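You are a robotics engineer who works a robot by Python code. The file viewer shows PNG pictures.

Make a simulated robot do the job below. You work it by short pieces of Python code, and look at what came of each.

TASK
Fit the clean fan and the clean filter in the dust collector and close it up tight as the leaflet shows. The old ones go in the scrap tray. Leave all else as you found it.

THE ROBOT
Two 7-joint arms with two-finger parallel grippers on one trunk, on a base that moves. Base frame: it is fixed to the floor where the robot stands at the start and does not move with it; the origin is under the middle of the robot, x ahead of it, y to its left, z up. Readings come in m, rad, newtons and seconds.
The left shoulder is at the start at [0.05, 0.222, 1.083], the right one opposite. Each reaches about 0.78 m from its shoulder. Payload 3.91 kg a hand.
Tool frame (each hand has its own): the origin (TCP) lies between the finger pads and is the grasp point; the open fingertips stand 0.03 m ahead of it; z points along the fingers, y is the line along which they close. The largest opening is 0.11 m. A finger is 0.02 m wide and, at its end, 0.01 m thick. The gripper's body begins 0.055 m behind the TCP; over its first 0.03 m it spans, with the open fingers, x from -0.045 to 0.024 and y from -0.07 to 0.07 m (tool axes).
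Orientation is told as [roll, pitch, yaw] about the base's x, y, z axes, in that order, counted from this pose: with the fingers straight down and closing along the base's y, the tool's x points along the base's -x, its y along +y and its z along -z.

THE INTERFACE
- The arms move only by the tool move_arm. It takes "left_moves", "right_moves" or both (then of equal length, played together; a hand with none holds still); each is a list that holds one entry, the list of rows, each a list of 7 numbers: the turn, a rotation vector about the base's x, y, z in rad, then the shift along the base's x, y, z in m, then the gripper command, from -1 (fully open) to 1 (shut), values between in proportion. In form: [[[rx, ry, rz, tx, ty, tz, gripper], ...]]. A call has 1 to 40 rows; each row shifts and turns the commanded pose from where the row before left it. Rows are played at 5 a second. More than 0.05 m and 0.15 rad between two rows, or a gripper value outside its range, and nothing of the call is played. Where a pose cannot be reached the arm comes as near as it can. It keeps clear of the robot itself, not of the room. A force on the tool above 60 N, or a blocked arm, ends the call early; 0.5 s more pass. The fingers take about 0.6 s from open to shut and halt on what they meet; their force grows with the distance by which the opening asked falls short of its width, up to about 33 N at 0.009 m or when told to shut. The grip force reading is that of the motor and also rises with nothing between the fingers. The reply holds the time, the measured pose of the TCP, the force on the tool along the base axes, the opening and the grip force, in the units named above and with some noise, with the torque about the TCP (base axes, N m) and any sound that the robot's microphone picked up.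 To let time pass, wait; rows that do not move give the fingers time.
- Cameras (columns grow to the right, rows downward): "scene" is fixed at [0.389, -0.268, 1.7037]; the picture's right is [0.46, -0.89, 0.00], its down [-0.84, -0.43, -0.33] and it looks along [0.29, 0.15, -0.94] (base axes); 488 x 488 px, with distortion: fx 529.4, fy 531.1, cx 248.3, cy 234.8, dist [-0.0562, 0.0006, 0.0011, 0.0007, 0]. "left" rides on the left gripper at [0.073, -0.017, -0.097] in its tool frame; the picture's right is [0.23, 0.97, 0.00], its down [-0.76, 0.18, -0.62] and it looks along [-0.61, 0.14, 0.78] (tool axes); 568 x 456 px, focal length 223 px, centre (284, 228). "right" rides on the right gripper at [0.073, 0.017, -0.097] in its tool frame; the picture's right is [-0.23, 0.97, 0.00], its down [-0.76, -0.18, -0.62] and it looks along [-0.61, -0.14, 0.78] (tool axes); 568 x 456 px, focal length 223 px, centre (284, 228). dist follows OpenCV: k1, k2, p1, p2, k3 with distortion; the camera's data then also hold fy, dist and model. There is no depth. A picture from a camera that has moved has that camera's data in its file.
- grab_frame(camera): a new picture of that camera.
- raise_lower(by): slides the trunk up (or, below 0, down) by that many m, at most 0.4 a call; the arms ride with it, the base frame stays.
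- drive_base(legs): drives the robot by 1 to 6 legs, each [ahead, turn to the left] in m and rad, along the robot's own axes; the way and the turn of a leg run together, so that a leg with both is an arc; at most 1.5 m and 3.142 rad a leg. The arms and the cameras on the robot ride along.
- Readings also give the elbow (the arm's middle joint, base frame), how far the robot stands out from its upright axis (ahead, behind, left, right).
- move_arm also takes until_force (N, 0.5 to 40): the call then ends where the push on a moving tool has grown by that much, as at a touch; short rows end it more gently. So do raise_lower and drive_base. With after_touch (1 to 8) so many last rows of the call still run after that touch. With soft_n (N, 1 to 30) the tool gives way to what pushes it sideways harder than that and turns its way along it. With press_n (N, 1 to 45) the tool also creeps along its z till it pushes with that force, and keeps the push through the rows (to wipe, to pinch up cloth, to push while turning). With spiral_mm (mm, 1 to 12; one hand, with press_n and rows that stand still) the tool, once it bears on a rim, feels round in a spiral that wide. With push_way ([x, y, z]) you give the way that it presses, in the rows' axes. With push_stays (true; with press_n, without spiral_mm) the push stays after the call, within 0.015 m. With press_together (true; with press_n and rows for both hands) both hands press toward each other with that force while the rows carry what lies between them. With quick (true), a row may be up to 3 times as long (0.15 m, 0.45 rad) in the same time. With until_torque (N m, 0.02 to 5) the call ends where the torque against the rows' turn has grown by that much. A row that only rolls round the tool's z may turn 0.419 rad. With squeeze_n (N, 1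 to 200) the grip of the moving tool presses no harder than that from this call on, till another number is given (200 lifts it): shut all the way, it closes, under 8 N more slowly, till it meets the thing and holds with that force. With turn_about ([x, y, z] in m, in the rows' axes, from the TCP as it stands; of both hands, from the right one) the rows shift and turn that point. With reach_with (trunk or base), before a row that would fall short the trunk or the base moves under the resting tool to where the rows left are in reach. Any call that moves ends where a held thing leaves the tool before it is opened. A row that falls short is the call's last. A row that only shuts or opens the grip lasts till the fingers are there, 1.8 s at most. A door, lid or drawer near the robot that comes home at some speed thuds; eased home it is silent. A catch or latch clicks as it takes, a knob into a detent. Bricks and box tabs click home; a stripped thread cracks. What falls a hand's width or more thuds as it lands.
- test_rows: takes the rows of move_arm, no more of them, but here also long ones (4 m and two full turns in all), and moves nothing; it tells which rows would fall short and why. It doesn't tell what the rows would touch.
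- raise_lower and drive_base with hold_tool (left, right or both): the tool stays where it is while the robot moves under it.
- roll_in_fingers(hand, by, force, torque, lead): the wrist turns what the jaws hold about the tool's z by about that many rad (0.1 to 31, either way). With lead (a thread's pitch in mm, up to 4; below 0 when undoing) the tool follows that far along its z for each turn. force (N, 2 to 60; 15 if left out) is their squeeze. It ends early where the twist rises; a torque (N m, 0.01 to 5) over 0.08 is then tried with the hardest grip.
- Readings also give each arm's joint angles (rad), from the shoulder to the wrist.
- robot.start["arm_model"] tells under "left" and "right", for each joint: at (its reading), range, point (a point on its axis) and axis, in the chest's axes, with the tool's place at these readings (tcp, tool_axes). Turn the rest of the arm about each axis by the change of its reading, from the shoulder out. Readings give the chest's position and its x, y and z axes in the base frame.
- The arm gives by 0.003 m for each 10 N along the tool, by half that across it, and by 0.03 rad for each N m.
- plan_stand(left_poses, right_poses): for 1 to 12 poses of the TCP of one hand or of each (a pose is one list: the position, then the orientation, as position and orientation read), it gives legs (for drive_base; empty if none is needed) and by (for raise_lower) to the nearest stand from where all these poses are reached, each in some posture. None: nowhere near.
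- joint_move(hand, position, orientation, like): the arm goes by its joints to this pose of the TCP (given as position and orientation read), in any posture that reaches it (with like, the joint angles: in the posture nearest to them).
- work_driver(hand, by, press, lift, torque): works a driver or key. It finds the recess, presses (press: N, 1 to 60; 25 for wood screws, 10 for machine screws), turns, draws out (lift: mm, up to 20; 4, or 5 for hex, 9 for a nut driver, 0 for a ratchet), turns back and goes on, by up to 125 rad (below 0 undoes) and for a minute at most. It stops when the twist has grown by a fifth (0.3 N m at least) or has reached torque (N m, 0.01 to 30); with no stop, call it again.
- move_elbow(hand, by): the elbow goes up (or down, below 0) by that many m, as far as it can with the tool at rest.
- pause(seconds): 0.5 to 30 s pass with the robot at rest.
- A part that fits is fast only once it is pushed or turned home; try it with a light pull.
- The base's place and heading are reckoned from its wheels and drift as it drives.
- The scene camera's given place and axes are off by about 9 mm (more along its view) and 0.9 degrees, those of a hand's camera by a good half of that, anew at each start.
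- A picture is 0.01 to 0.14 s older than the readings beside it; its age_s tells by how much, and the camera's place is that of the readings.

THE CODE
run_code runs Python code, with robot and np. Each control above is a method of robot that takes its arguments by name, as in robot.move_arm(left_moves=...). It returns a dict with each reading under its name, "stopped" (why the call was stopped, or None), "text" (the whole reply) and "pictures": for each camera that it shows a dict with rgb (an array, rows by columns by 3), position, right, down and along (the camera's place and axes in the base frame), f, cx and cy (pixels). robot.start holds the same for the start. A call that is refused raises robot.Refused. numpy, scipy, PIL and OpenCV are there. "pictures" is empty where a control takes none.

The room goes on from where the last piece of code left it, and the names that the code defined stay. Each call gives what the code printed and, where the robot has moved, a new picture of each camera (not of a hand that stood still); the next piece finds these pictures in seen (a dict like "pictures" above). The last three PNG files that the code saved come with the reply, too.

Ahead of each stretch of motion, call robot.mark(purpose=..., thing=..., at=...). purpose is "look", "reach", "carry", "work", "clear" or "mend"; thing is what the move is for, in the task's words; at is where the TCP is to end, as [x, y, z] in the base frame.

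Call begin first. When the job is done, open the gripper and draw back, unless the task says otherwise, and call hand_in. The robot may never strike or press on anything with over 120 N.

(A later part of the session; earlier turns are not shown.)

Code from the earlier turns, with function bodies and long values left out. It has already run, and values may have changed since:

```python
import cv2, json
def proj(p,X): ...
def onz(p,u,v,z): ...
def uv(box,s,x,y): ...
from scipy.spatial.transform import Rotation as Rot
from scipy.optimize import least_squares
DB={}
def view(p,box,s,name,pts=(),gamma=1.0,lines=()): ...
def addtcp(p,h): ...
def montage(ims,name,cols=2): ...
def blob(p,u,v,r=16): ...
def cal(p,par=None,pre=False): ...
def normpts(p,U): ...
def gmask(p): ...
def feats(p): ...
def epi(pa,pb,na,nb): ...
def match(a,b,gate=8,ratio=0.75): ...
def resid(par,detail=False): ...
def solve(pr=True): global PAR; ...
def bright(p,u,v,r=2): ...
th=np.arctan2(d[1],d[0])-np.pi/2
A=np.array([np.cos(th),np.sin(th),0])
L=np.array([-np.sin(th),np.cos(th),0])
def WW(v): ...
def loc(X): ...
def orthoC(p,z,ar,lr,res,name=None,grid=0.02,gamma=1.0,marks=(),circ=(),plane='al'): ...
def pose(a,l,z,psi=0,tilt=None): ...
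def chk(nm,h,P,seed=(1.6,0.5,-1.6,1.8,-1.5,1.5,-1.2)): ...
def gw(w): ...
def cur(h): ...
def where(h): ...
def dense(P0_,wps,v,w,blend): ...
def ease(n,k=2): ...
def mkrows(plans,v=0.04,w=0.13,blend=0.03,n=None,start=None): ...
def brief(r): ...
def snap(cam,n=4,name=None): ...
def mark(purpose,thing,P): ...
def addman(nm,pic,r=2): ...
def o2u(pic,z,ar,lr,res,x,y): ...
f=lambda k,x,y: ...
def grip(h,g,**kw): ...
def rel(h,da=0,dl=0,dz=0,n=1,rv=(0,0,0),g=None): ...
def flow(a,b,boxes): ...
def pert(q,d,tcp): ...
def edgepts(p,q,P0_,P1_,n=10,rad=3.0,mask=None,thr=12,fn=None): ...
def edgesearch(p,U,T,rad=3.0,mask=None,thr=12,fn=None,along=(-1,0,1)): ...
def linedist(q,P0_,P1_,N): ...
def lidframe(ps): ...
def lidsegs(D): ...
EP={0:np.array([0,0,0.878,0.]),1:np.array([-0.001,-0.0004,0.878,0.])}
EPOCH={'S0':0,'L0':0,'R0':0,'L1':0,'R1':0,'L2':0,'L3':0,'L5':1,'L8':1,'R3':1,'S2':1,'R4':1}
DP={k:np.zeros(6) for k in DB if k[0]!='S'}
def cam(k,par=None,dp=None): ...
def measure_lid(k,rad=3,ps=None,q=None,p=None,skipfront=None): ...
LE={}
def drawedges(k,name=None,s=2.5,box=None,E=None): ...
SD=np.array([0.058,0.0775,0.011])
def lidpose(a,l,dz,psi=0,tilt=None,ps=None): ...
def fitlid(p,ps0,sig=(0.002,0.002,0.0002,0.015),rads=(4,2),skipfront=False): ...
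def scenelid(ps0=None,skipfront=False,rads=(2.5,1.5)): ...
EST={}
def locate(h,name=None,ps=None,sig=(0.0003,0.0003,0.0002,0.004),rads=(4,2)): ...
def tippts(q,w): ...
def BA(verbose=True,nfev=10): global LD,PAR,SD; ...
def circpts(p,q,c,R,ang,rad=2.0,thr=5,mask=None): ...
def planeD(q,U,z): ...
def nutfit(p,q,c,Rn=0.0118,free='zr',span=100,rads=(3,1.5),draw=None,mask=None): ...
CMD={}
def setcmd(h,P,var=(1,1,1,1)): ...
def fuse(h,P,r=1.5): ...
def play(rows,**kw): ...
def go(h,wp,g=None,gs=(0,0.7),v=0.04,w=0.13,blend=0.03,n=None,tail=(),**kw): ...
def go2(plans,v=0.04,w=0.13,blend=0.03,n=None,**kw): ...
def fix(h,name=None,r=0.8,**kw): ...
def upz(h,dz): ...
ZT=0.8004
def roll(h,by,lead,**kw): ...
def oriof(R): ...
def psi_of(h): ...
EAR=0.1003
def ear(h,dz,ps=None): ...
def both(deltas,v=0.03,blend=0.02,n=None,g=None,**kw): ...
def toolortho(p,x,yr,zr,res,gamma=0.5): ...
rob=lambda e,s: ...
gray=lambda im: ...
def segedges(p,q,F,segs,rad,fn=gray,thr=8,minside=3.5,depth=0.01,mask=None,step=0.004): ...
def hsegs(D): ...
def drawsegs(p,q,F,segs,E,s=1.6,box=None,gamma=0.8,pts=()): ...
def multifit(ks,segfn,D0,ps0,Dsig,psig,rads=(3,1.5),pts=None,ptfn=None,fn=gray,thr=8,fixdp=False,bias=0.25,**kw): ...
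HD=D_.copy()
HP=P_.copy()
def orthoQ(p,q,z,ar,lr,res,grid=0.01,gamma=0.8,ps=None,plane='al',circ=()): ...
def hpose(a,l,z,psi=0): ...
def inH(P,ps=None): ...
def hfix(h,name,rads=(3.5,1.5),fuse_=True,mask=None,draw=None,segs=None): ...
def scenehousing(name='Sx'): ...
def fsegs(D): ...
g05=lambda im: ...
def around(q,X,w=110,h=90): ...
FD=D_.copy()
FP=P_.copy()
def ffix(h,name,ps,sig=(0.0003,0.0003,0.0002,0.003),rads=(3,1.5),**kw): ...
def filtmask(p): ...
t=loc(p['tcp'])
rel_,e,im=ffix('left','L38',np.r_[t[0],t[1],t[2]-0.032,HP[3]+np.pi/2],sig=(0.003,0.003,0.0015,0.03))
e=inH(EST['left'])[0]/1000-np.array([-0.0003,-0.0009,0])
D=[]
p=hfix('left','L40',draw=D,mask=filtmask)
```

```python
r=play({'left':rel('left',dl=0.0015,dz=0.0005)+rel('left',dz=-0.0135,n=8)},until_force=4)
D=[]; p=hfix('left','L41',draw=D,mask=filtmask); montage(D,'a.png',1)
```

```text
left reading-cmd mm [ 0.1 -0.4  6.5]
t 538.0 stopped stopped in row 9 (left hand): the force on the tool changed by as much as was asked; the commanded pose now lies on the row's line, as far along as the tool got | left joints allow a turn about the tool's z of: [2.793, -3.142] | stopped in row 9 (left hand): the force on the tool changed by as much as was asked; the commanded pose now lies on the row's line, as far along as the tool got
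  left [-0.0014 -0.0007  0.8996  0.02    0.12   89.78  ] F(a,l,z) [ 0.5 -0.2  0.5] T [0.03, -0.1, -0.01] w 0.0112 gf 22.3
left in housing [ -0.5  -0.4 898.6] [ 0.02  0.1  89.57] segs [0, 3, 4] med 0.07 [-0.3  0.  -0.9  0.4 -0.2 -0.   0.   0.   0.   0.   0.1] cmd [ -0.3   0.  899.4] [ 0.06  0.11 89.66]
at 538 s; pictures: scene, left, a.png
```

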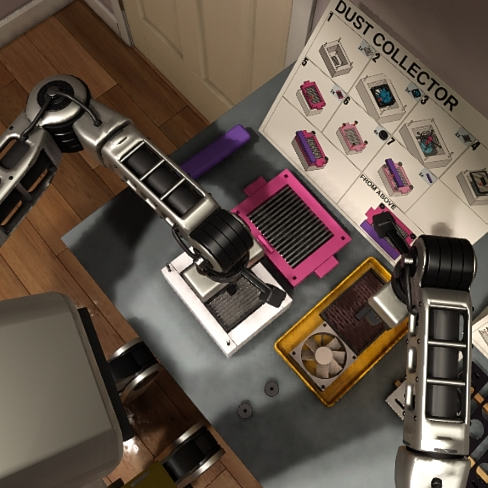

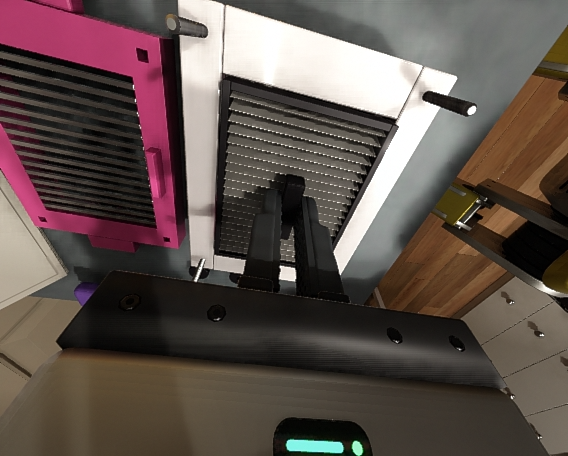

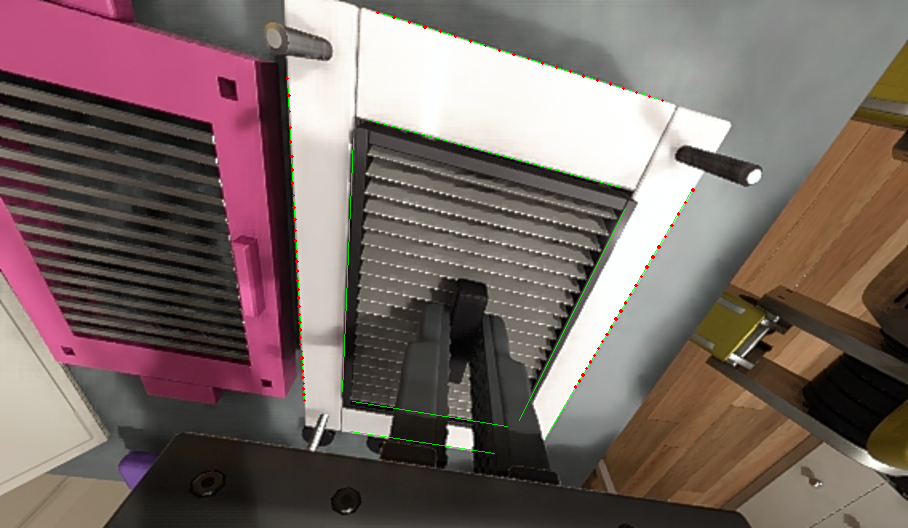

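```python
def fitpic(name,mask=None):
    p=DB[name]; q0=cal(p); x=np.zeros(7); SG=hsegs(HD); sg=np.array([s[:2] for s in SG]); m=gmask(p) if mask is None else mask(p)
    for rad in (3,1.5):
        E=segedges(p,pert(q0,x[:6],p['tcp']),lidframe(HP),SG,rad,mask=m); E={j:v for j,v in E.items() if j in (0,3,4,7)}
        def res(x):
            q=pert(q0,x[:6],p['tcp']); G=lidframe(HP)(sg); es=[s*linedist(q,*G[j],N)-x[6]*1000 for j,(U,N,s) in E.items()]
            return np.concatenate([rob(e,0.3)*min(1,np.sqrt(4/len(e))) for e in es]+[x[:3]/0.0009,x[3:6]/0.002,[x[6]*1000/0.15]])
        x=least_squares(res,x,x_scale=0.001).x
    DP[name]=x[:6]; return list(E)
print(fitpic('R19'),fitpic('L25'))
for ks in (['R19','L25'],['L41']):
    D_,P_,dp,QE=multifit(ks,fsegs,FD,np.r_[HP[:2],0.8655,HP[3]+np.pi/2],np.full(5,0.00005),np.array([0.0015,0.0015,0.002,0.015]),rads=(2.5,1.5),fn=g05,thr=4,minside=2,depth=0.007,step=0.003,bias=0.15,fixdp=True)
    im=drawsegs(DB[ks[0]],QE[ks[0]][0],lidframe(P_),fsegs(D_),QE[ks[0]][1],gamma=0.5,box=(130,30,440,290),s=3); im.save('a.png' if len(ks)==2 else 'b.png')
```

```text
[0, 3, 4, 7] [0, 3, 7]
dims [61.6 46.7 21.1  5.1 11.7] +- [0. 0. 0. 0. 0.] pose [  -1.1    0.7  865.6 1571.8] +- [0.2 0.3 0.3 2.8]
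   R19 5 0.25 bias 0.02 [] [-1.6 -0.8  0.   0.7  0.2  0.9]
   L25 7 0.17 bias -0.07 [] [-1.  -0.6  0.1  1.1 -0.  -0.8]
dims [61.7 46.6 21.1  5.1 11.7] +- [0.  0.  0.1 0.  0. ] pose [  -1.    -0.3  867.4 1571.4] +- [0.2 0.2 0.4 2.2]
   L41 3 0.13 bias -0.01 [] [-0.3  0.  -0.9  0.4 -0.2 -0.1]
at 538 s; pictures: a.png, b.png
```

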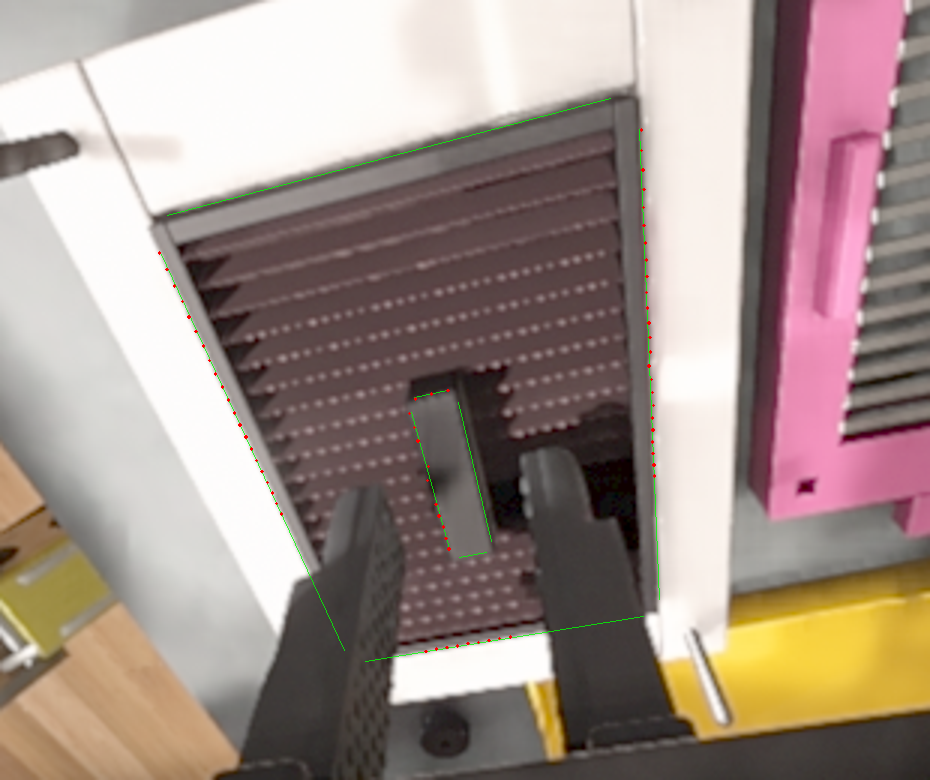

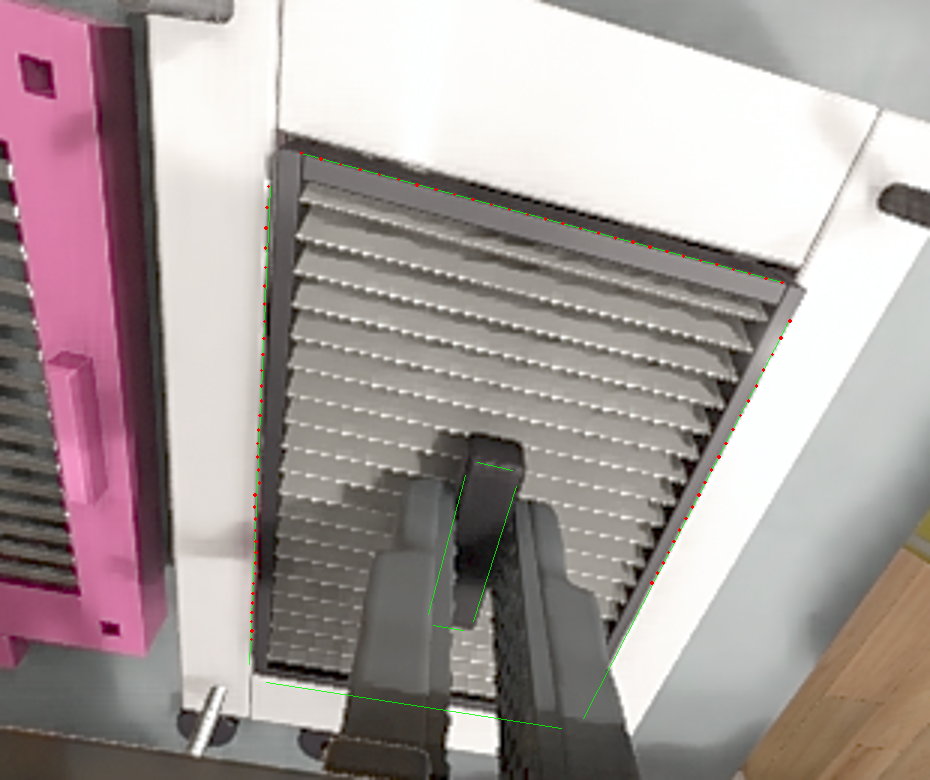

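```python
mark('clear','clean filter',hpose(0,0,0.93,90))
r=grip('left',gw(0.028))
p=hfix('left','L42',mask=filtmask)
D_,P_,dp,QE=multifit(['L42'],fsegs,FD,np.r_[HP[:2],0.8655,HP[3]+np.pi/2],np.full(5,0.00005),np.array([0.0015,0.0015,0.002,0.015]),rads=(2.5,1.5),fn=g05,thr=4,minside=2,depth=0.007,step=0.003,bias=0.15,fixdp=True)
drawsegs(DB['L42'],QE['L42'][0],lidframe(P_),fsegs(D_),QE['L42'][1],gamma=0.5,box=(130,30,440,290),s=3).save('a.png')
```

```text
t 538.5 stopped None | left_mean force: [0.23, -0.52, 0.13] | right_mean force: [-0.04, -0.5, 0.07] | left joints allow a turn about the tool's z of: [2.793, -3.142]
  left [-0.0014 -0.0008  0.8995  0.01    0.1    89.75  ] F(a,l,z) [-0.2 -0.1  0.2] T [0.04, -0.01, 0.0] w 0.0279 gf 0.0
left in housing [ -0.6  -0.4 898.5] [ 0.02  0.13 89.55] segs [0, 3, 4, 7] med 0.06 [-0.3  0.1 -0.9 -0.4  0.2  0.   0.   0.   0.  -0.   0.1] cmd [ -0.4  -0.1 898.9] [ 0.05  0.1  89.62]
dims [61.6 46.6 21.2  5.2 11.7] +- [0. 0. 0. 0. 0.] pose [  -1.9   -0.1  865.1 1573.1] +- [0.2 0.2 0.3 2.1]
   L42 7 0.15 bias 0.26 [] [-0.3  0.1 -1.  -0.4  0.3  0. ]
at 539 s; pictures: scene, left, a.png
```

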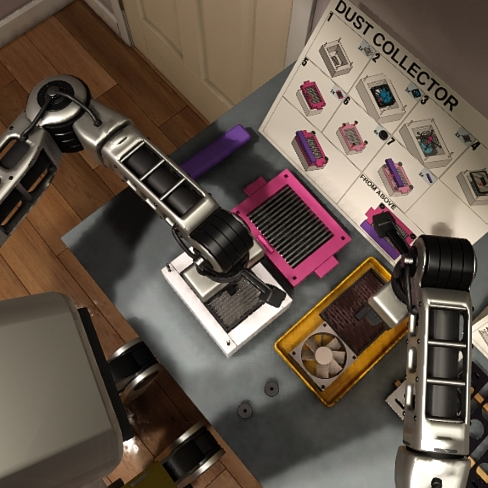

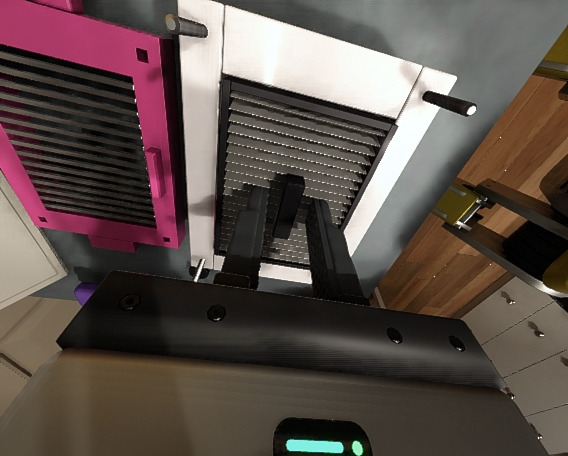

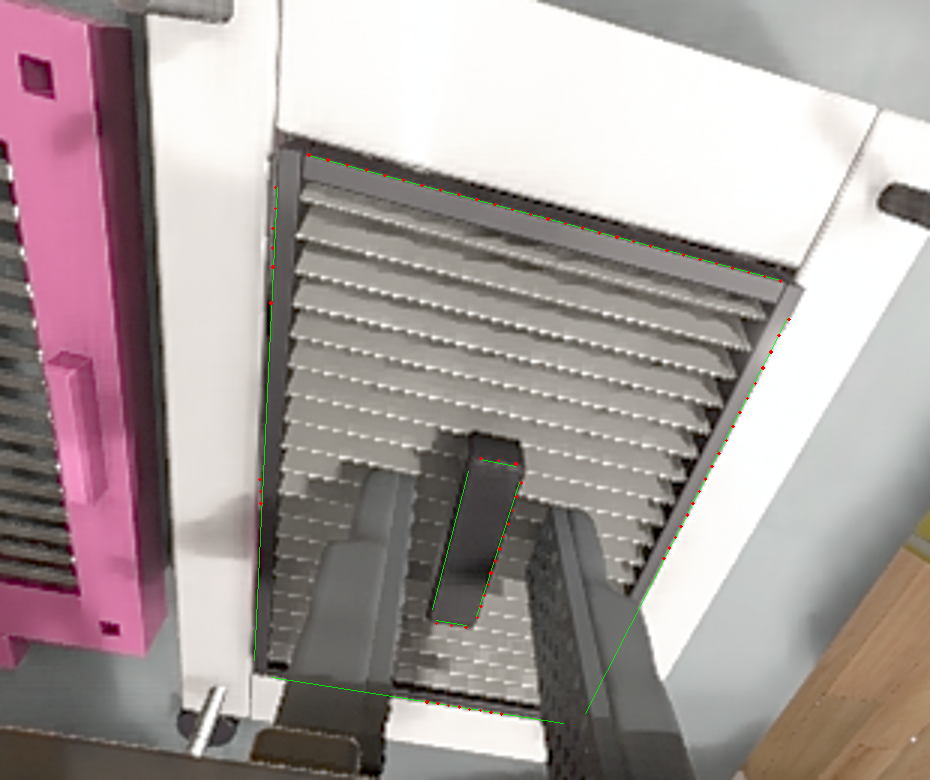

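```python
LT=scenelid(np.array([0.159,0.0195,0.8245,0.0]),rads=(3,1.5))
mark('reach','lid',ear('left',0.013,LT))
plans={'left':{'wp':[upz('left',0.045),pose(0.08,0.09,0.96,180),lidpose(0,EAR,0.105,255,ps=LT),ear('left',0.042,LT)],'g':gw(0.058),'gs':(0.15,0.7)},
       'right':{'wp':[ear('right',0.125,LT),ear('right',0.042,LT)]}}
rows=mkrows(plans,0.035,0.148,0.02,start=CMD); print(len(rows['left'])); t=robot.test_rows(left_moves=[rows['left']],right_moves=[rows['right']])['text']; print(t)
if 'every row' in t:
    r=play(rows)
    pl=fix('left','L43',ps=LT,sig=(0.0005,0.0005,0.0005,0.004)); pr=fix('right','R33',ps=LT,sig=(0.0005,0.0005,0.0005,0.004))
    S11=snap('scene',6,'S11'); HP2=scenehousing()
    orthoQ(S11,cam('S11'),0.865,(-0.08,0.08),(-0.1,0.1),0.0002,gamma=0.6).save('a.png')
```

```text
scene lid [158.5  19.2 824.5  -0.4] (8, 92, 0.07)
25
every row is in reach
   left reading-cmd mm [ 0.6 -1.5  2.4]
   right reading-cmd mm [-1.4  0.1 -1.5]
t 544.0 stopped None | left joints allow a turn about the tool's z of: [5.236, -0.524] | right joints allow a turn about the tool's z of: [3.665, -2.269]
  left [  0.1591   0.118    0.8689  -0.01     0.16   -89.88  ] F(a,l,z) [-0.5 -0.2 -0.6] T [0.01, 0.03, 0.04] w 0.0575 gf 0.0
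  right [  0.1571  -0.081    0.865   -0.04     0.15   -89.85  ] F(a,l,z) [-0.9 -0.4  0.2] T [0.0, -0.02, -0.01] w 0.0583 gf 0.1
left in lid frame mm [ 0.2 96.8 44.1] [ -0.01   0.16 -89.62] fit (5, 37, 0.17) [-0.7 -1.4 -0.2 -0.1 -0.1  0.8  0.   0.5  0.1 -3.3]
   vision-cmd mm [ 0.1 -3.3  1.8]
right in lid frame mm [  -2.7 -100.8   42.2] [ -0.06   0.09 -89.96] fit (10, 89, 0.22) [-1.  -0.1  1.3 -0.9  0.8 -0.1  0.3  0.1 -0.4  2.2]
   vision-cmd mm [-2.5 -0.5  0.5]
dims [67.8 88.  48.1 63. ] +- [0. 0. 0. 0.] pose [ -1.3  -0.5 858.9   1.6] +- [0.2 0.2 0.1 3.9]
   Sx 4 0.06 bias -0.0 [] [0. 0. 0. 0. 0. 0.]
at 544 s; pictures: scene, right, left, a.png
```

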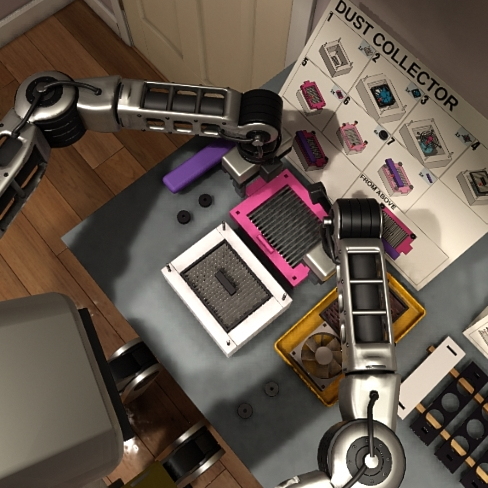

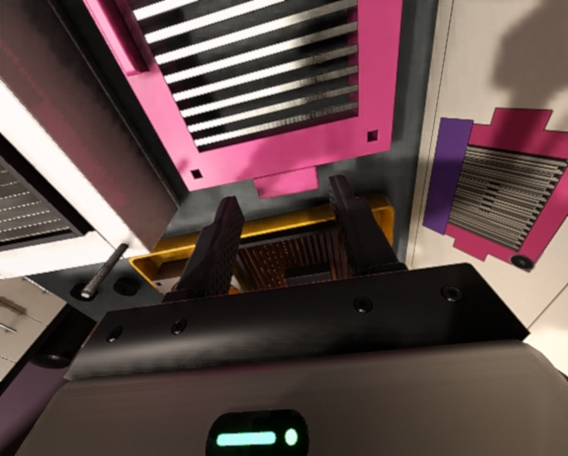

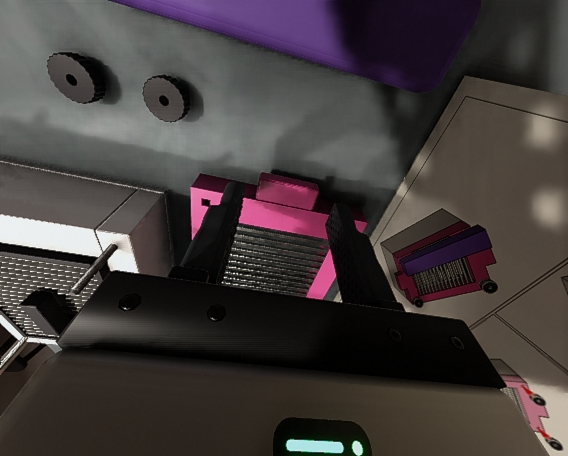

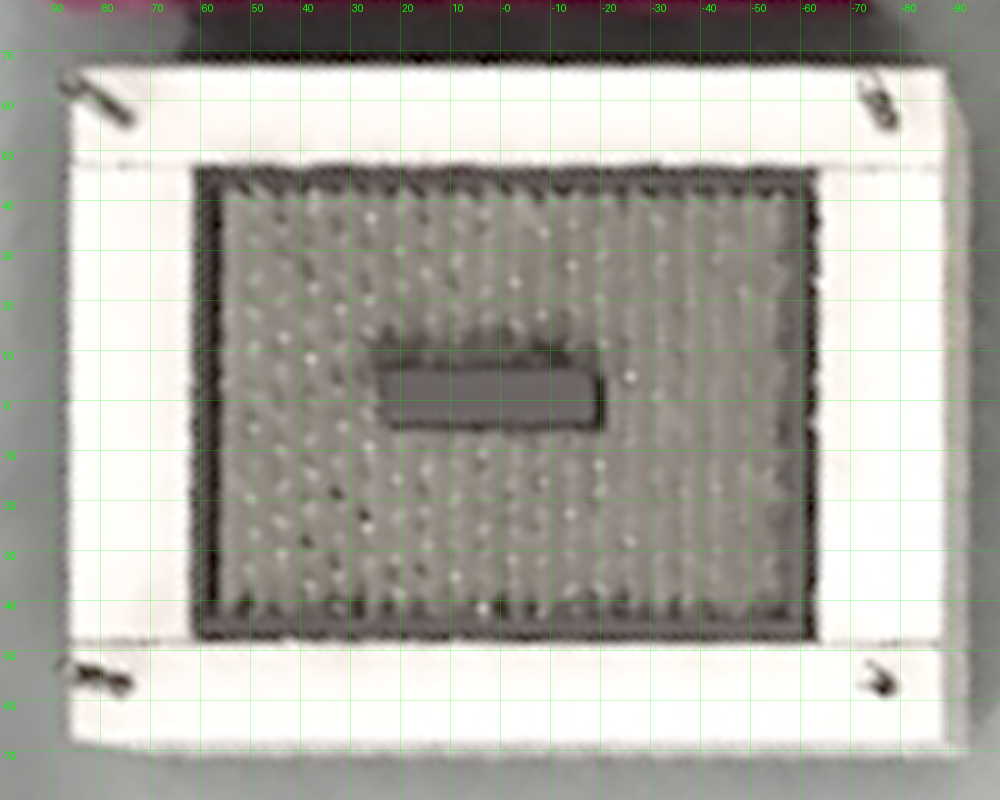

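```python
plans={'left':{'wp':[lidpose(0,EAR+0.0015,0.038,-90,ps=LT),lidpose(0,EAR+0.0015,0.0125,-90,ps=LT)],'g':gw(0.052)},
       'right':{'wp':[lidpose(0.001,-EAR,0.038,-90,ps=LT),lidpose(0.001,-EAR,0.0125,-90,ps=LT)],'g':gw(0.052)}}
r=go2(plans,v=0.008,blend=0.001,until_force=4)
pl=fix('left','L44',ps=LT,sig=(0.0005,0.0005,0.0005,0.004)); pr=fix('right','R34',ps=LT,sig=(0.0005,0.0005,0.0005,0.004))
if not r['stopped']:
    r=play({h:[[0,0,0,0,0,0,1.0]] for h in ('left','right')},squeeze_n=28)
    LT2=scenelid(LT); pl=locate('left','L45',ps=LT2,sig=(0.0005,0.0005,0.0005,0.004)); pr=locate('right','R35',ps=LT2,sig=(0.0005,0.0005,0.0005,0.004))
    print({h:loc(CMD[h][0]).round(4) for h in CMD})
```

```text
left reading-cmd mm [ 2.3 -0.1 -0. ]
   right reading-cmd mm [-0.8  0.5 -1.6]
t 545.9 stopped None | left joints allow a turn about the tool's z of: [5.236, -0.698] | right joints allow a turn about the tool's z of: [3.665, -2.269]
  left [  0.1608   0.1209   0.8369  -0.11     0.09   -89.84  ] F(a,l,z) [-0.2  0.4  0.5] T [0.01, 0.02, 0.0] w 0.0515 gf 0.2
  right [  0.1587  -0.0806   0.8354  -0.06     0.2    -90.02  ] F(a,l,z) [0.5 0.4 0.2] T [0.0, 0.01, -0.02] w 0.0524 gf 0.0
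left in lid frame mm [  2.6 100.6  13.8] [ -0.09   0.08 -89.96] fit (2, 19, 0.1) [-0.3 -0.8  1.  -0.4 -0.3 -0.5 -0.   0.3 -0.3  2.1]
   vision-cmd mm [ 2.3 -1.2  1.3]
right in lid frame mm [  -0.8 -101.2   11.3] [ -0.09   0.1  -89.87] fit (7, 77, 0.14) [-1.2 -0.6  0.3 -1.4  1.1  0.8  0.3  0.3 -0.1 -1.4]
   vision-cmd mm [-1.7 -0.9 -0.9]
t 546.7 stopped None | left_mean force: [0.09, 0.01, 0.1] | right_mean force: [0.13, 0.14, -0.32] | left joints allow a turn about the tool's z of: [5.236, -0.698] | right joints allow a turn about the tool's z of: [3.665, -2.269]
  left [  0.1609   0.1209   0.8369  -0.11     0.1    -89.83  ] F(a,l,z) [ 0.2 -0.   0.5] T [-0.06, 0.02, -0.02] w 0.0437 gf 25.7
  right [  0.1587  -0.0806   0.8354  -0.06     0.21   -90.01  ] F(a,l,z) [-0.1  0.9  0.5] T [0.09, -0.03, 0.05] w 0.0433 gf 26.5
scene lid [158.6  19.2 824.5  -9.6] (4, 50, 0.16)
left in lid frame mm [  1.3 100.6  13.7] [ -0.1    0.09 -89.34] fit (2, 15, 0.06) [-0.4 -0.8  0.9 -0.3 -0.1 -0.2  0.   0.3 -0.3  0.9]
right in lid frame mm [   0.1 -101.1   11.4] [ -0.08   0.13 -89.35] fit (6, 70, 0.16) [-1.1 -0.6  0.3 -1.2  0.9  0.7  0.2  0.3 -0.1 -1.2]
{'left': array([0.1592, 0.1208, 0.8373]), 'right': array([ 0.1589, -0.0812,  0.8365])}
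at 547 s; pictures: scene, right, left
```

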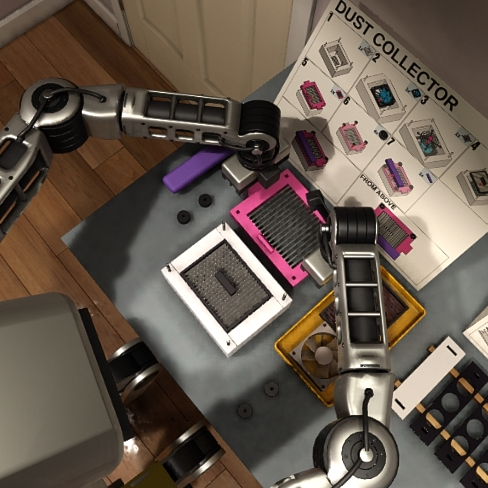

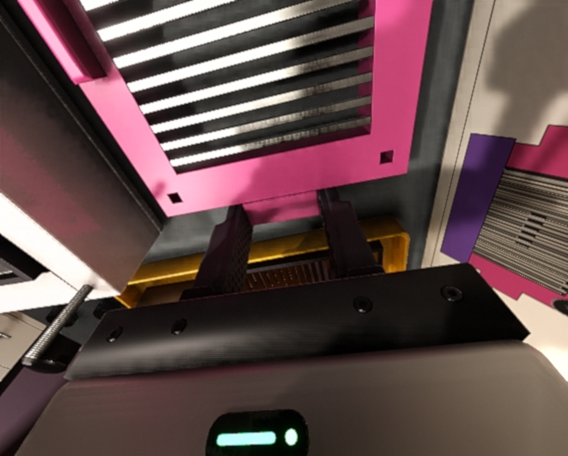

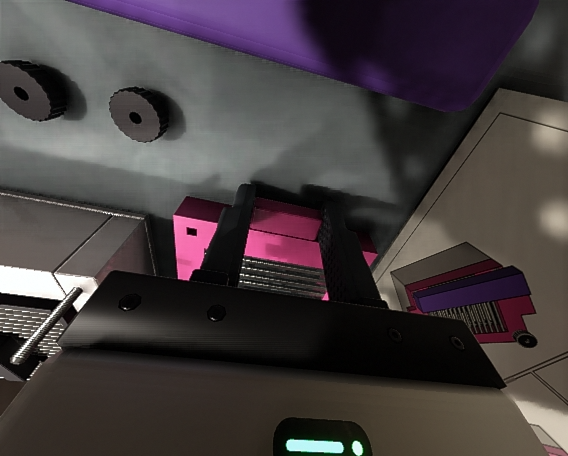

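```python
da,dl=HP[0]-LT2[0],HP[1]-LT2[1]
mark('carry','lid',hpose(0,-EAR,0.896))
plans={}
for h,s in (('left',1),('right',-1)):
    X,R=CMD[h]; ya=-s*0.1*0.004
    plans[h]={'wp':[(X+np.array([0,0,0.115]),R),(X+(da+ya)*A+dl*L+np.array([0,0,0.115]),R),(X+(da+ya)*A+dl*L+np.array([0,0,0.100]),R)]}
r=go2(plans,v=0.025,blend=0.012)
def lidnow(z):
    p=snap('scene',5,'Sl'); ps0=np.r_[HP[:2],z,HP[3]]; x,E,q=fitlid(p,ps0,(0.004,0.004,0.0005,0.03),(3,1.5)); ps=ps0+x[6:]
    print('lid - housing mm',((ps-HP)*1000).round(1),q)
    EP[9]=ps; EPOCH['Sl']=9; LE['Sl']=E; im=drawedges('Sl',s=4,box=(130,190,330,380)); LE.pop('Sl'); EP.pop(9); return ps,im
zl=(cur('left')[0][2]+cur('right')[0][2])/2-0.0121
ps,im=lidnow(zl); im.save('a.png')
L46=snap('left',5,'L46'); R36=snap('right',5,'R36')
view(cal(L46),(150,120,410,300),5,'b.png',gamma=0.6,pts=[hpose(sa*SD[0],SD[1],z)[0] for sa in(-1,1) for z in (0.859,0.8954)])
```

```text
left reading-cmd mm [-0.1 -0.7  1.1]
   right reading-cmd mm [-0.4 -0.2  1.6]
t 550.0 stopped None | left joints allow a turn about the tool's z of: [5.76, -0.175] | right joints allow a turn about the tool's z of: [3.142, -2.793]
  left [ -0.0011   0.1005   0.9384  -0.1      0.07   -89.15  ] F(a,l,z) [ 4.4 -1.   0.6] T [-0.01, 0.06, 0.39] w 0.0437 gf 26.0
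  right [ -0.0008  -0.1011   0.9381  -0.04    -0.16   -89.31  ] F(a,l,z) [-3.3 -0.  -2.1] T [-0.22, 0.03, 0.28] w 0.0433 gf 25.8
lid - housing mm [-0.3 -1.  67.4 -1. ] (5, 61, 0.1)
at 550 s; pictures: scene, right, left, a.png, b.png
```

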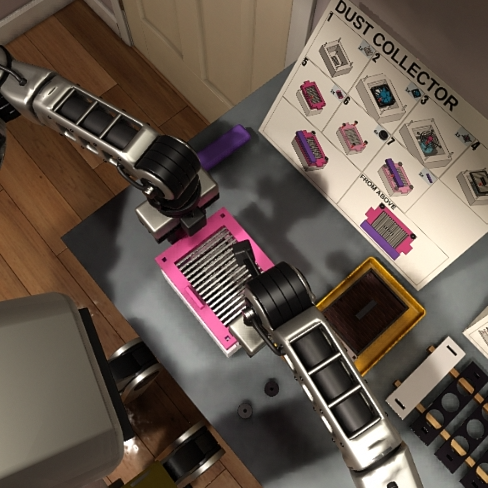

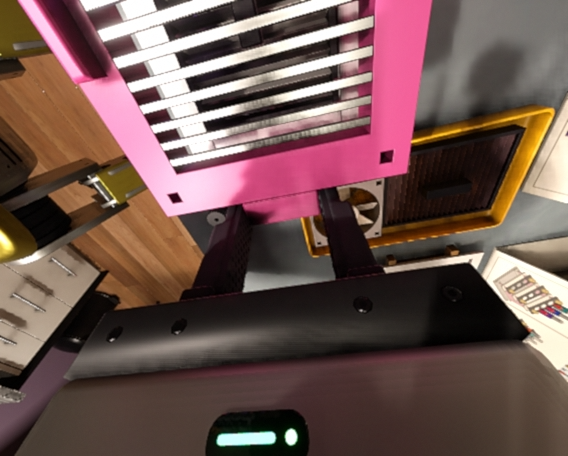

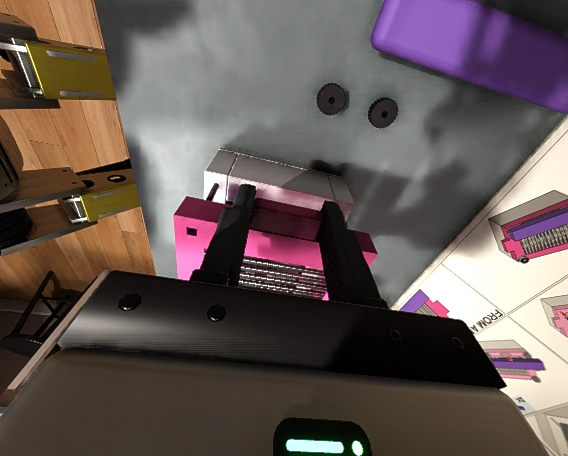

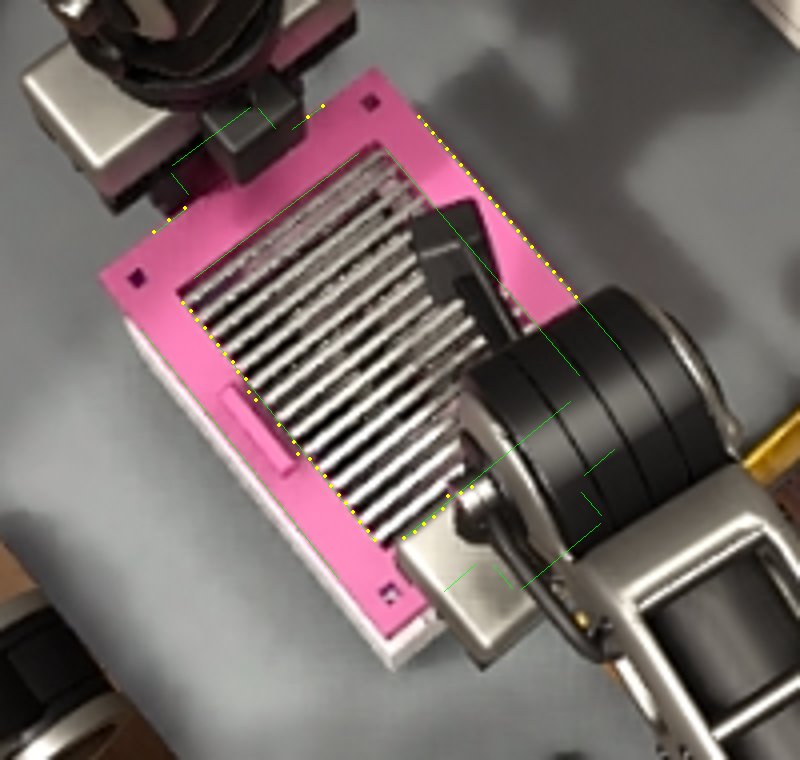

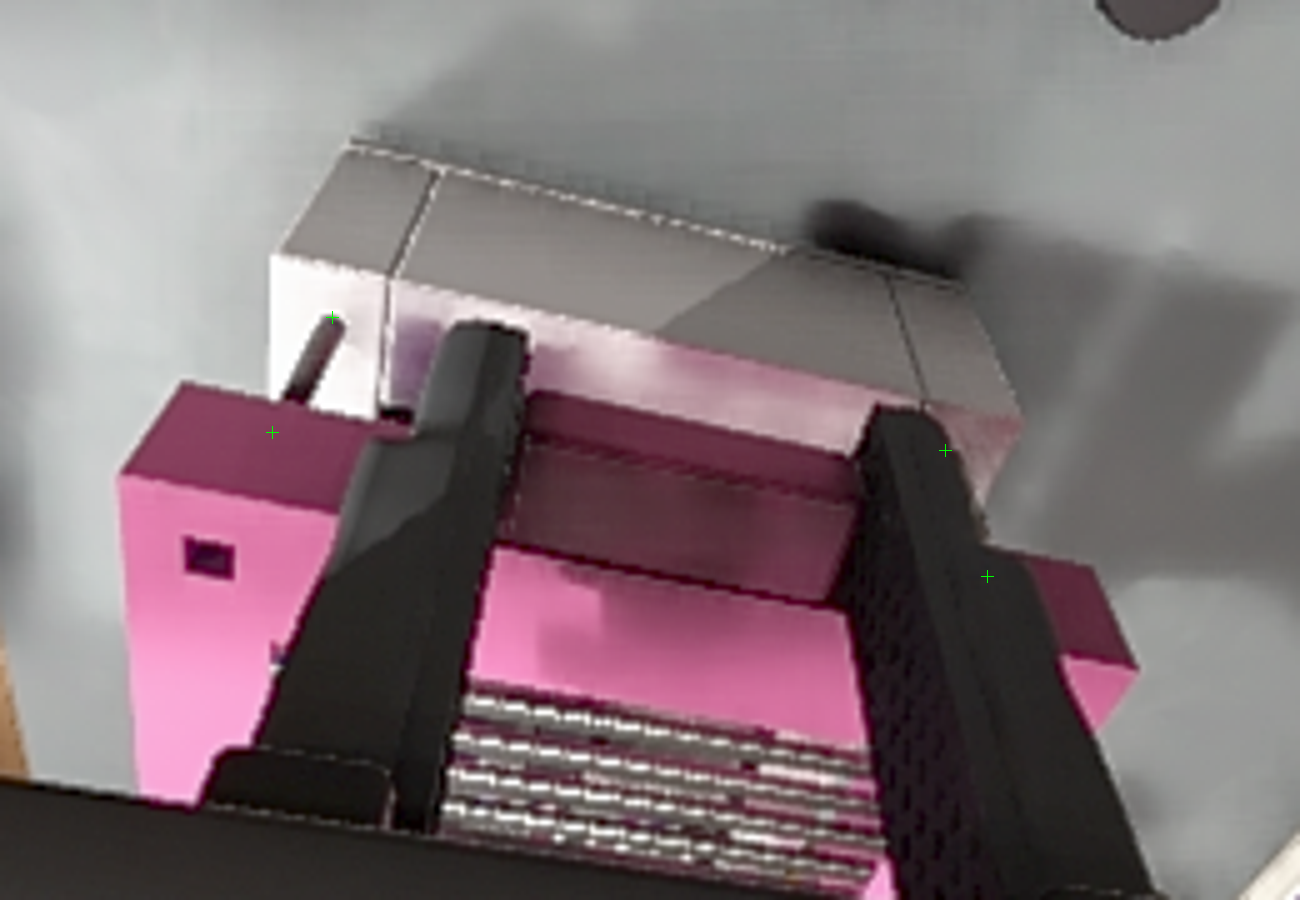

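```python
q=cal(L46); f=lambda x,y:uv((150,120),5,x,y)
Hl=lambda X:(Rot.from_euler('z',th+HP[3]).as_matrix().T@(X-WW(np.r_[HP[:2],0])))*1000
def pairz(u1,u2,w,z0):
    a,b=onz(q,*u1,z0),onz(q,*u2,z0); d=np.linalg.norm(a-b); z=q['position'][2]-(q['position'][2]-z0)*w/d
    return Hl(onz(q,*u1,z)).round(1),Hl(onz(q,*u2,z)).round(1)
print('housing',pairz(f(271,254),f(1022,420),0.1356,0.859))
print('lid bottom',pairz(f(183,381),f(1090,566),0.1356,0.902))
print('lid top',pairz(f(119,476),f(1139,667),0.1356,0.926))
```

```text
housing (array([-67.6,  86.1, 858.7]), array([ 68. ,  86.5, 858.7]))
lid bottom (array([-67.5,  86.8, 901.2]), array([ 68.1,  87. , 901.2]))
lid top (array([-67.4,  86.8, 923.7]), array([ 68.2,  87.6, 923.7]))
at 550 s; pictures: none, as the robot has not moved
```

```python
mark('work','lid',hpose(0,-EAR,0.896))
rows={h:rel(h,dl=0.0002,dz=-0.010,n=5)+rel(h,dz=-0.036,n=9) for h in ('left','right')}
r=play(rows,until_force=5)
zl=(cur('left')[0][2]+cur('right')[0][2])/2-0.0128; print(zl)
ps,im=lidnow(zl); im.save('a.png'); L47=snap('left',5,'L47'); R37=snap('right',5,'R37')
```

```text
left reading-cmd mm [-0.9  0.5 18.6]
   right reading-cmd mm [-0.8  0.8 18.5]
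t 552.7 stopped stopped in row 11 (left hand): the force on the tool changed by as much as was asked; the commanded pose now lies on the row's line, as far along as the tool got | left joints allow a turn about the tool's z of: [5.76, -0.175] | right joints allow a turn about the tool's z of: [3.142, -2.793] | stopped in row 11 (left hand): the force on the tool changed by as much as was asked; the commanded pose now lies on the row's line, as far along as the tool got
  left [ -0.0019   0.1018   0.91    -0.08    -0.24   -89.3   ] F(a,l,z) [ 2.1 -3.  -1.3] T [0.02, 0.02, 0.24] w 0.0434 gf 26.3
  right [ -0.0012  -0.0999   0.9092  -0.15     0.03   -89.46  ] F(a,l,z) [-2.3  1.5 -0.5] T [-0.07, 0.06, -0.02] w 0.0433 gf 26.1
0.8967983187688761
lid - housing mm [-0.1 -0.1 38.1 -1.6] (5, 58, 0.06)
at 553 s; pictures: scene, right, left, a.png
```

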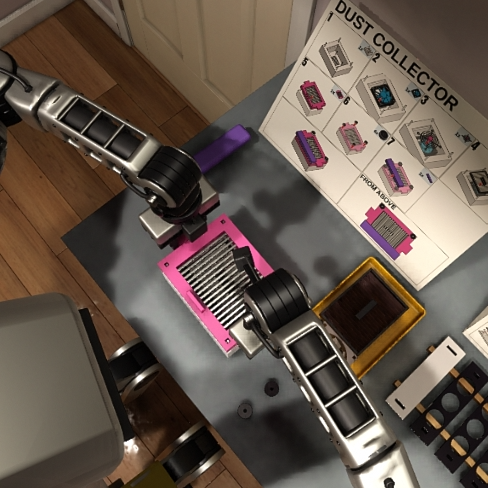

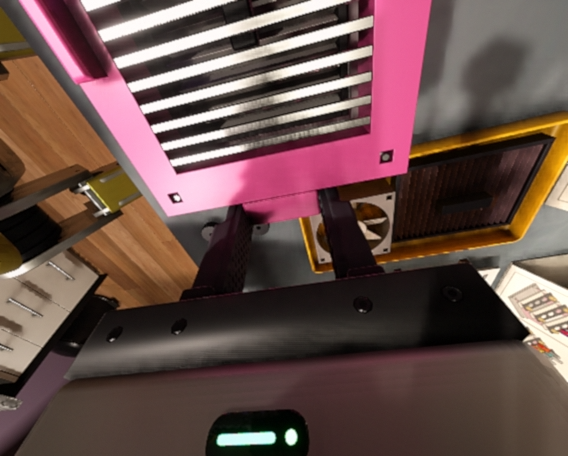

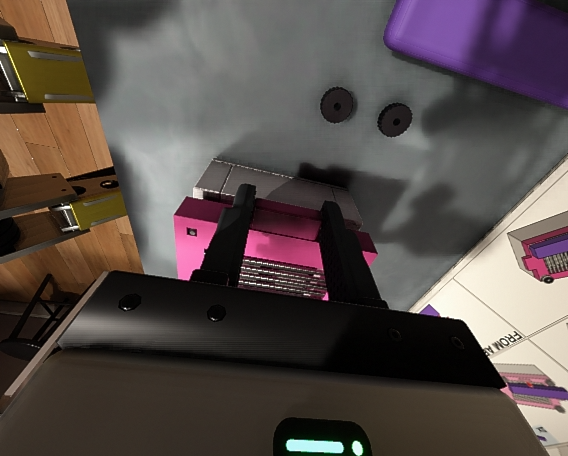

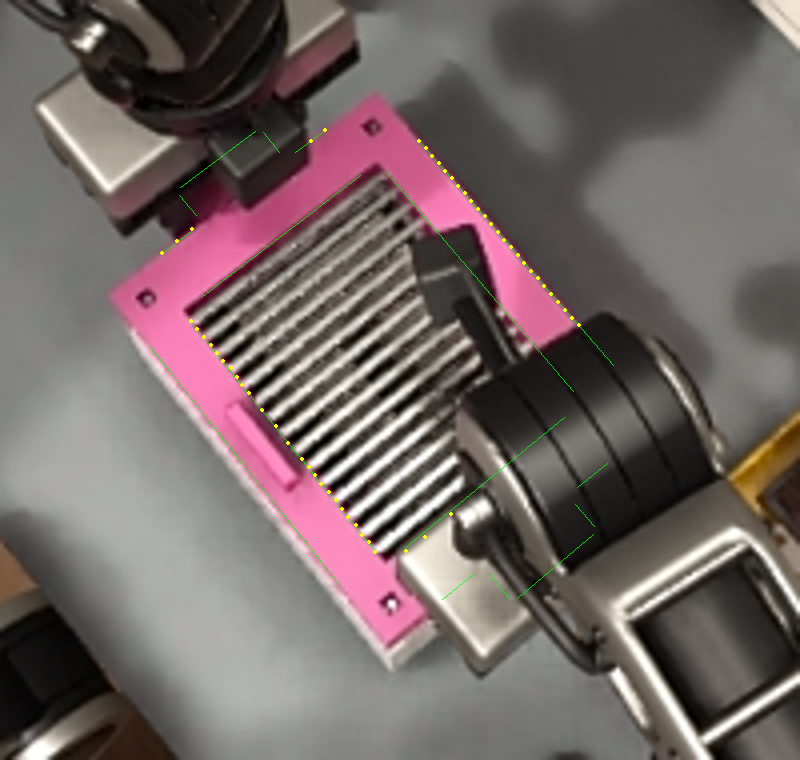

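```python
rows={h:rel(h,dz=-0.018,n=8) for h in ('left','right')}
r=play(rows,until_force=9)
zl=(cur('left')[0][2]+cur('right')[0][2])/2-0.0128; print(zl)
ps,im=lidnow(zl); im.save('a.png')
```

```text
left reading-cmd mm [0.7 1.  4.3]
   right reading-cmd mm [0.6 0.6 4. ]
t 555.1 stopped stopped in row 8 (left hand): the force on the tool changed by as much as was asked; the commanded pose now lies on the row's line, as far along as the tool got | left joints allow a turn about the tool's z of: [5.76, -0.175] | right joints allow a turn about the tool's z of: [3.142, -2.793] | stopped in row 8 (left hand): the force on the tool changed by as much as was asked; the commanded pose now lies on the row's line, as far along as the tool got
  left [ -0.0004   0.1024   0.8959  -0.02     0.09   -89.53  ] F(a,l,z) [-0.  -1.4 -0.1] T [-0.01, 0.0, 0.01] w 0.0434 gf 26.2
  right [ -0.      -0.0999   0.8948  -0.2      0.34   -89.52  ] F(a,l,z) [-1.6 -2.6 -0.4] T [-0.06, 0.03, 0.05] w 0.0433 gf 26.0
0.8825498084288844
lid - housing mm [ 0.9  0.9 23.7 -4.7] (4, 51, 0.06)
at 555 s; pictures: scene, right, left, a.png
```

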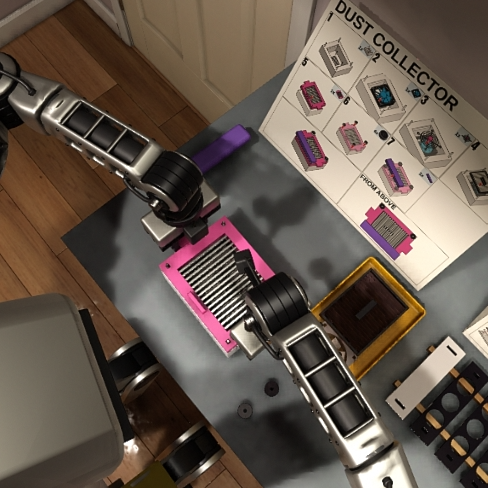

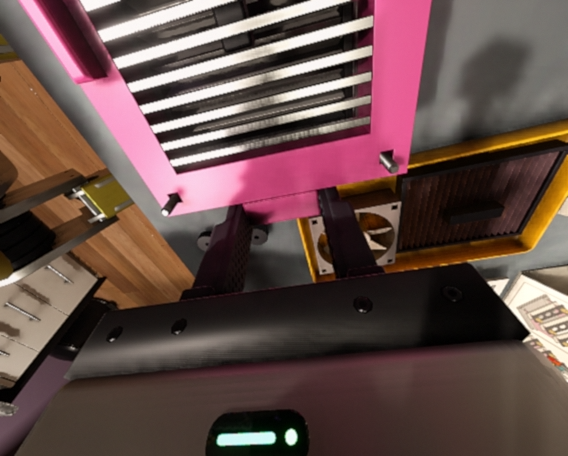

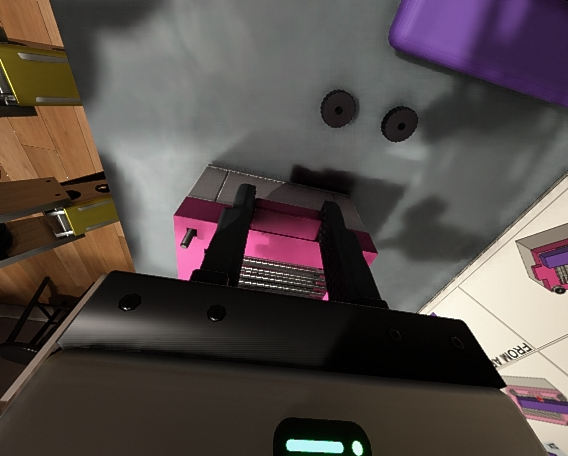

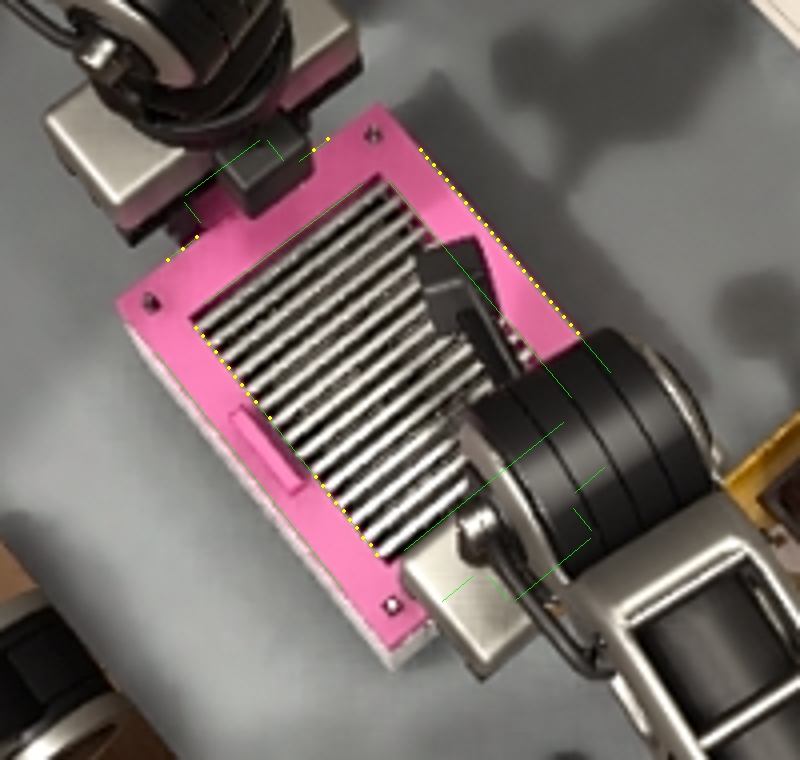

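```python
mark('clear','lid',hpose(0,-EAR,0.94))
r=play({h:[[0,0,0,0,0,0,gw(0.055)]] for h in ('left','right')})
LID=scenelid(np.r_[ps[:2],0.8832,ps[3]])
pl=locate('left','L48'); pr=locate('right','R38')
# nuts on the table from existing pictures
NP={}; D=[]
for nm,k,g in (('FL','L48',(0.074,0.158)),('NL','L48',(0.024,0.156)),('FL','L43',(0.074,0.158)),('NL','L43',(0.024,0.156)),('NR','nFR',(-0.100,-0.172)),('FR','nFR',(-0.044,-0.171)),('NR','S11',(-0.100,-0.172)),('FR','S11',(-0.044,-0.171))):
    c,Rn,n,sd=nutfit(DB[k],cam(k),WW([*g,ZT+0.0122]),Rn=0.01187,free='x',span=80,rads=(5,2,1.5) if k[0]!='S' else (2,1.5),draw=D); print(nm,k,(loc(c)*1000).round(1),n,round(sd*1000,2)); NP.setdefault(nm,[]).append(loc(c))
montage([d.resize((360,360)) for d in D],'a.png',4)
```

```text
t 555.7 stopped None | left_mean force: [0.02, -0.66, 0.05] | right_mean force: [-0.65, -0.08, 0.36] | left joints allow a turn about the tool's z of: [5.76, -0.175] | right joints allow a turn about the tool's z of: [3.142, -2.793]
  left [ -0.0014   0.1026   0.8973   0.08     0.06   -89.93  ] F(a,l,z) [ 0.3 -0.1  0.2] T [0.07, 0.0, 0.01] w 0.0549 gf 0.0
  right [  0.0009  -0.1015   0.8945  -0.1      0.29   -90.07  ] F(a,l,z) [-0.6 -0.5 -0.1] T [0.03, 0.02, -0.01] w 0.0555 gf 0.1
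scene lid [ -0.4   0.3 883.2  -0.9] (4, 57, 0.04)
left in lid frame mm [ -1.2 102.9  15.2] [  0.07   0.01 -89.79] fit (2, 17, 0.2) [ 0.2  0.5  1.1 -0.6  0.5  0.3 -0.  -0.1 -0.1 -1.2]
right in lid frame mm [   1.  -101.1   11.9] [ -0.08   0.26 -90.  ] fit (7, 73, 0.15) [-0.1  0.7  0.6 -0.6 -0.   0.2  0.  -0.1 -0.  -0.1]
FL L48 [ 74.9 157.6 812.6] 50 0.12
NL L48 [ 24.9 156.1 812.6] 50 0.15
FL L43 [ 73.  154.1 812.6] 50 0.13
NL L43 [ 23.  152.8 812.6] 50 0.15
NR nFR [ -99.4 -170.8  812.6] 50 0.27
FR nFR [ -45.5 -172.2  812.6] 50 0.11
NR S11 [ -99.2 -172.   812.6] 50 0.76
FR S11 [ -47.1 -171.4  812.6] 48 0.59
at 556 s; pictures: scene, right, left, a.png
```

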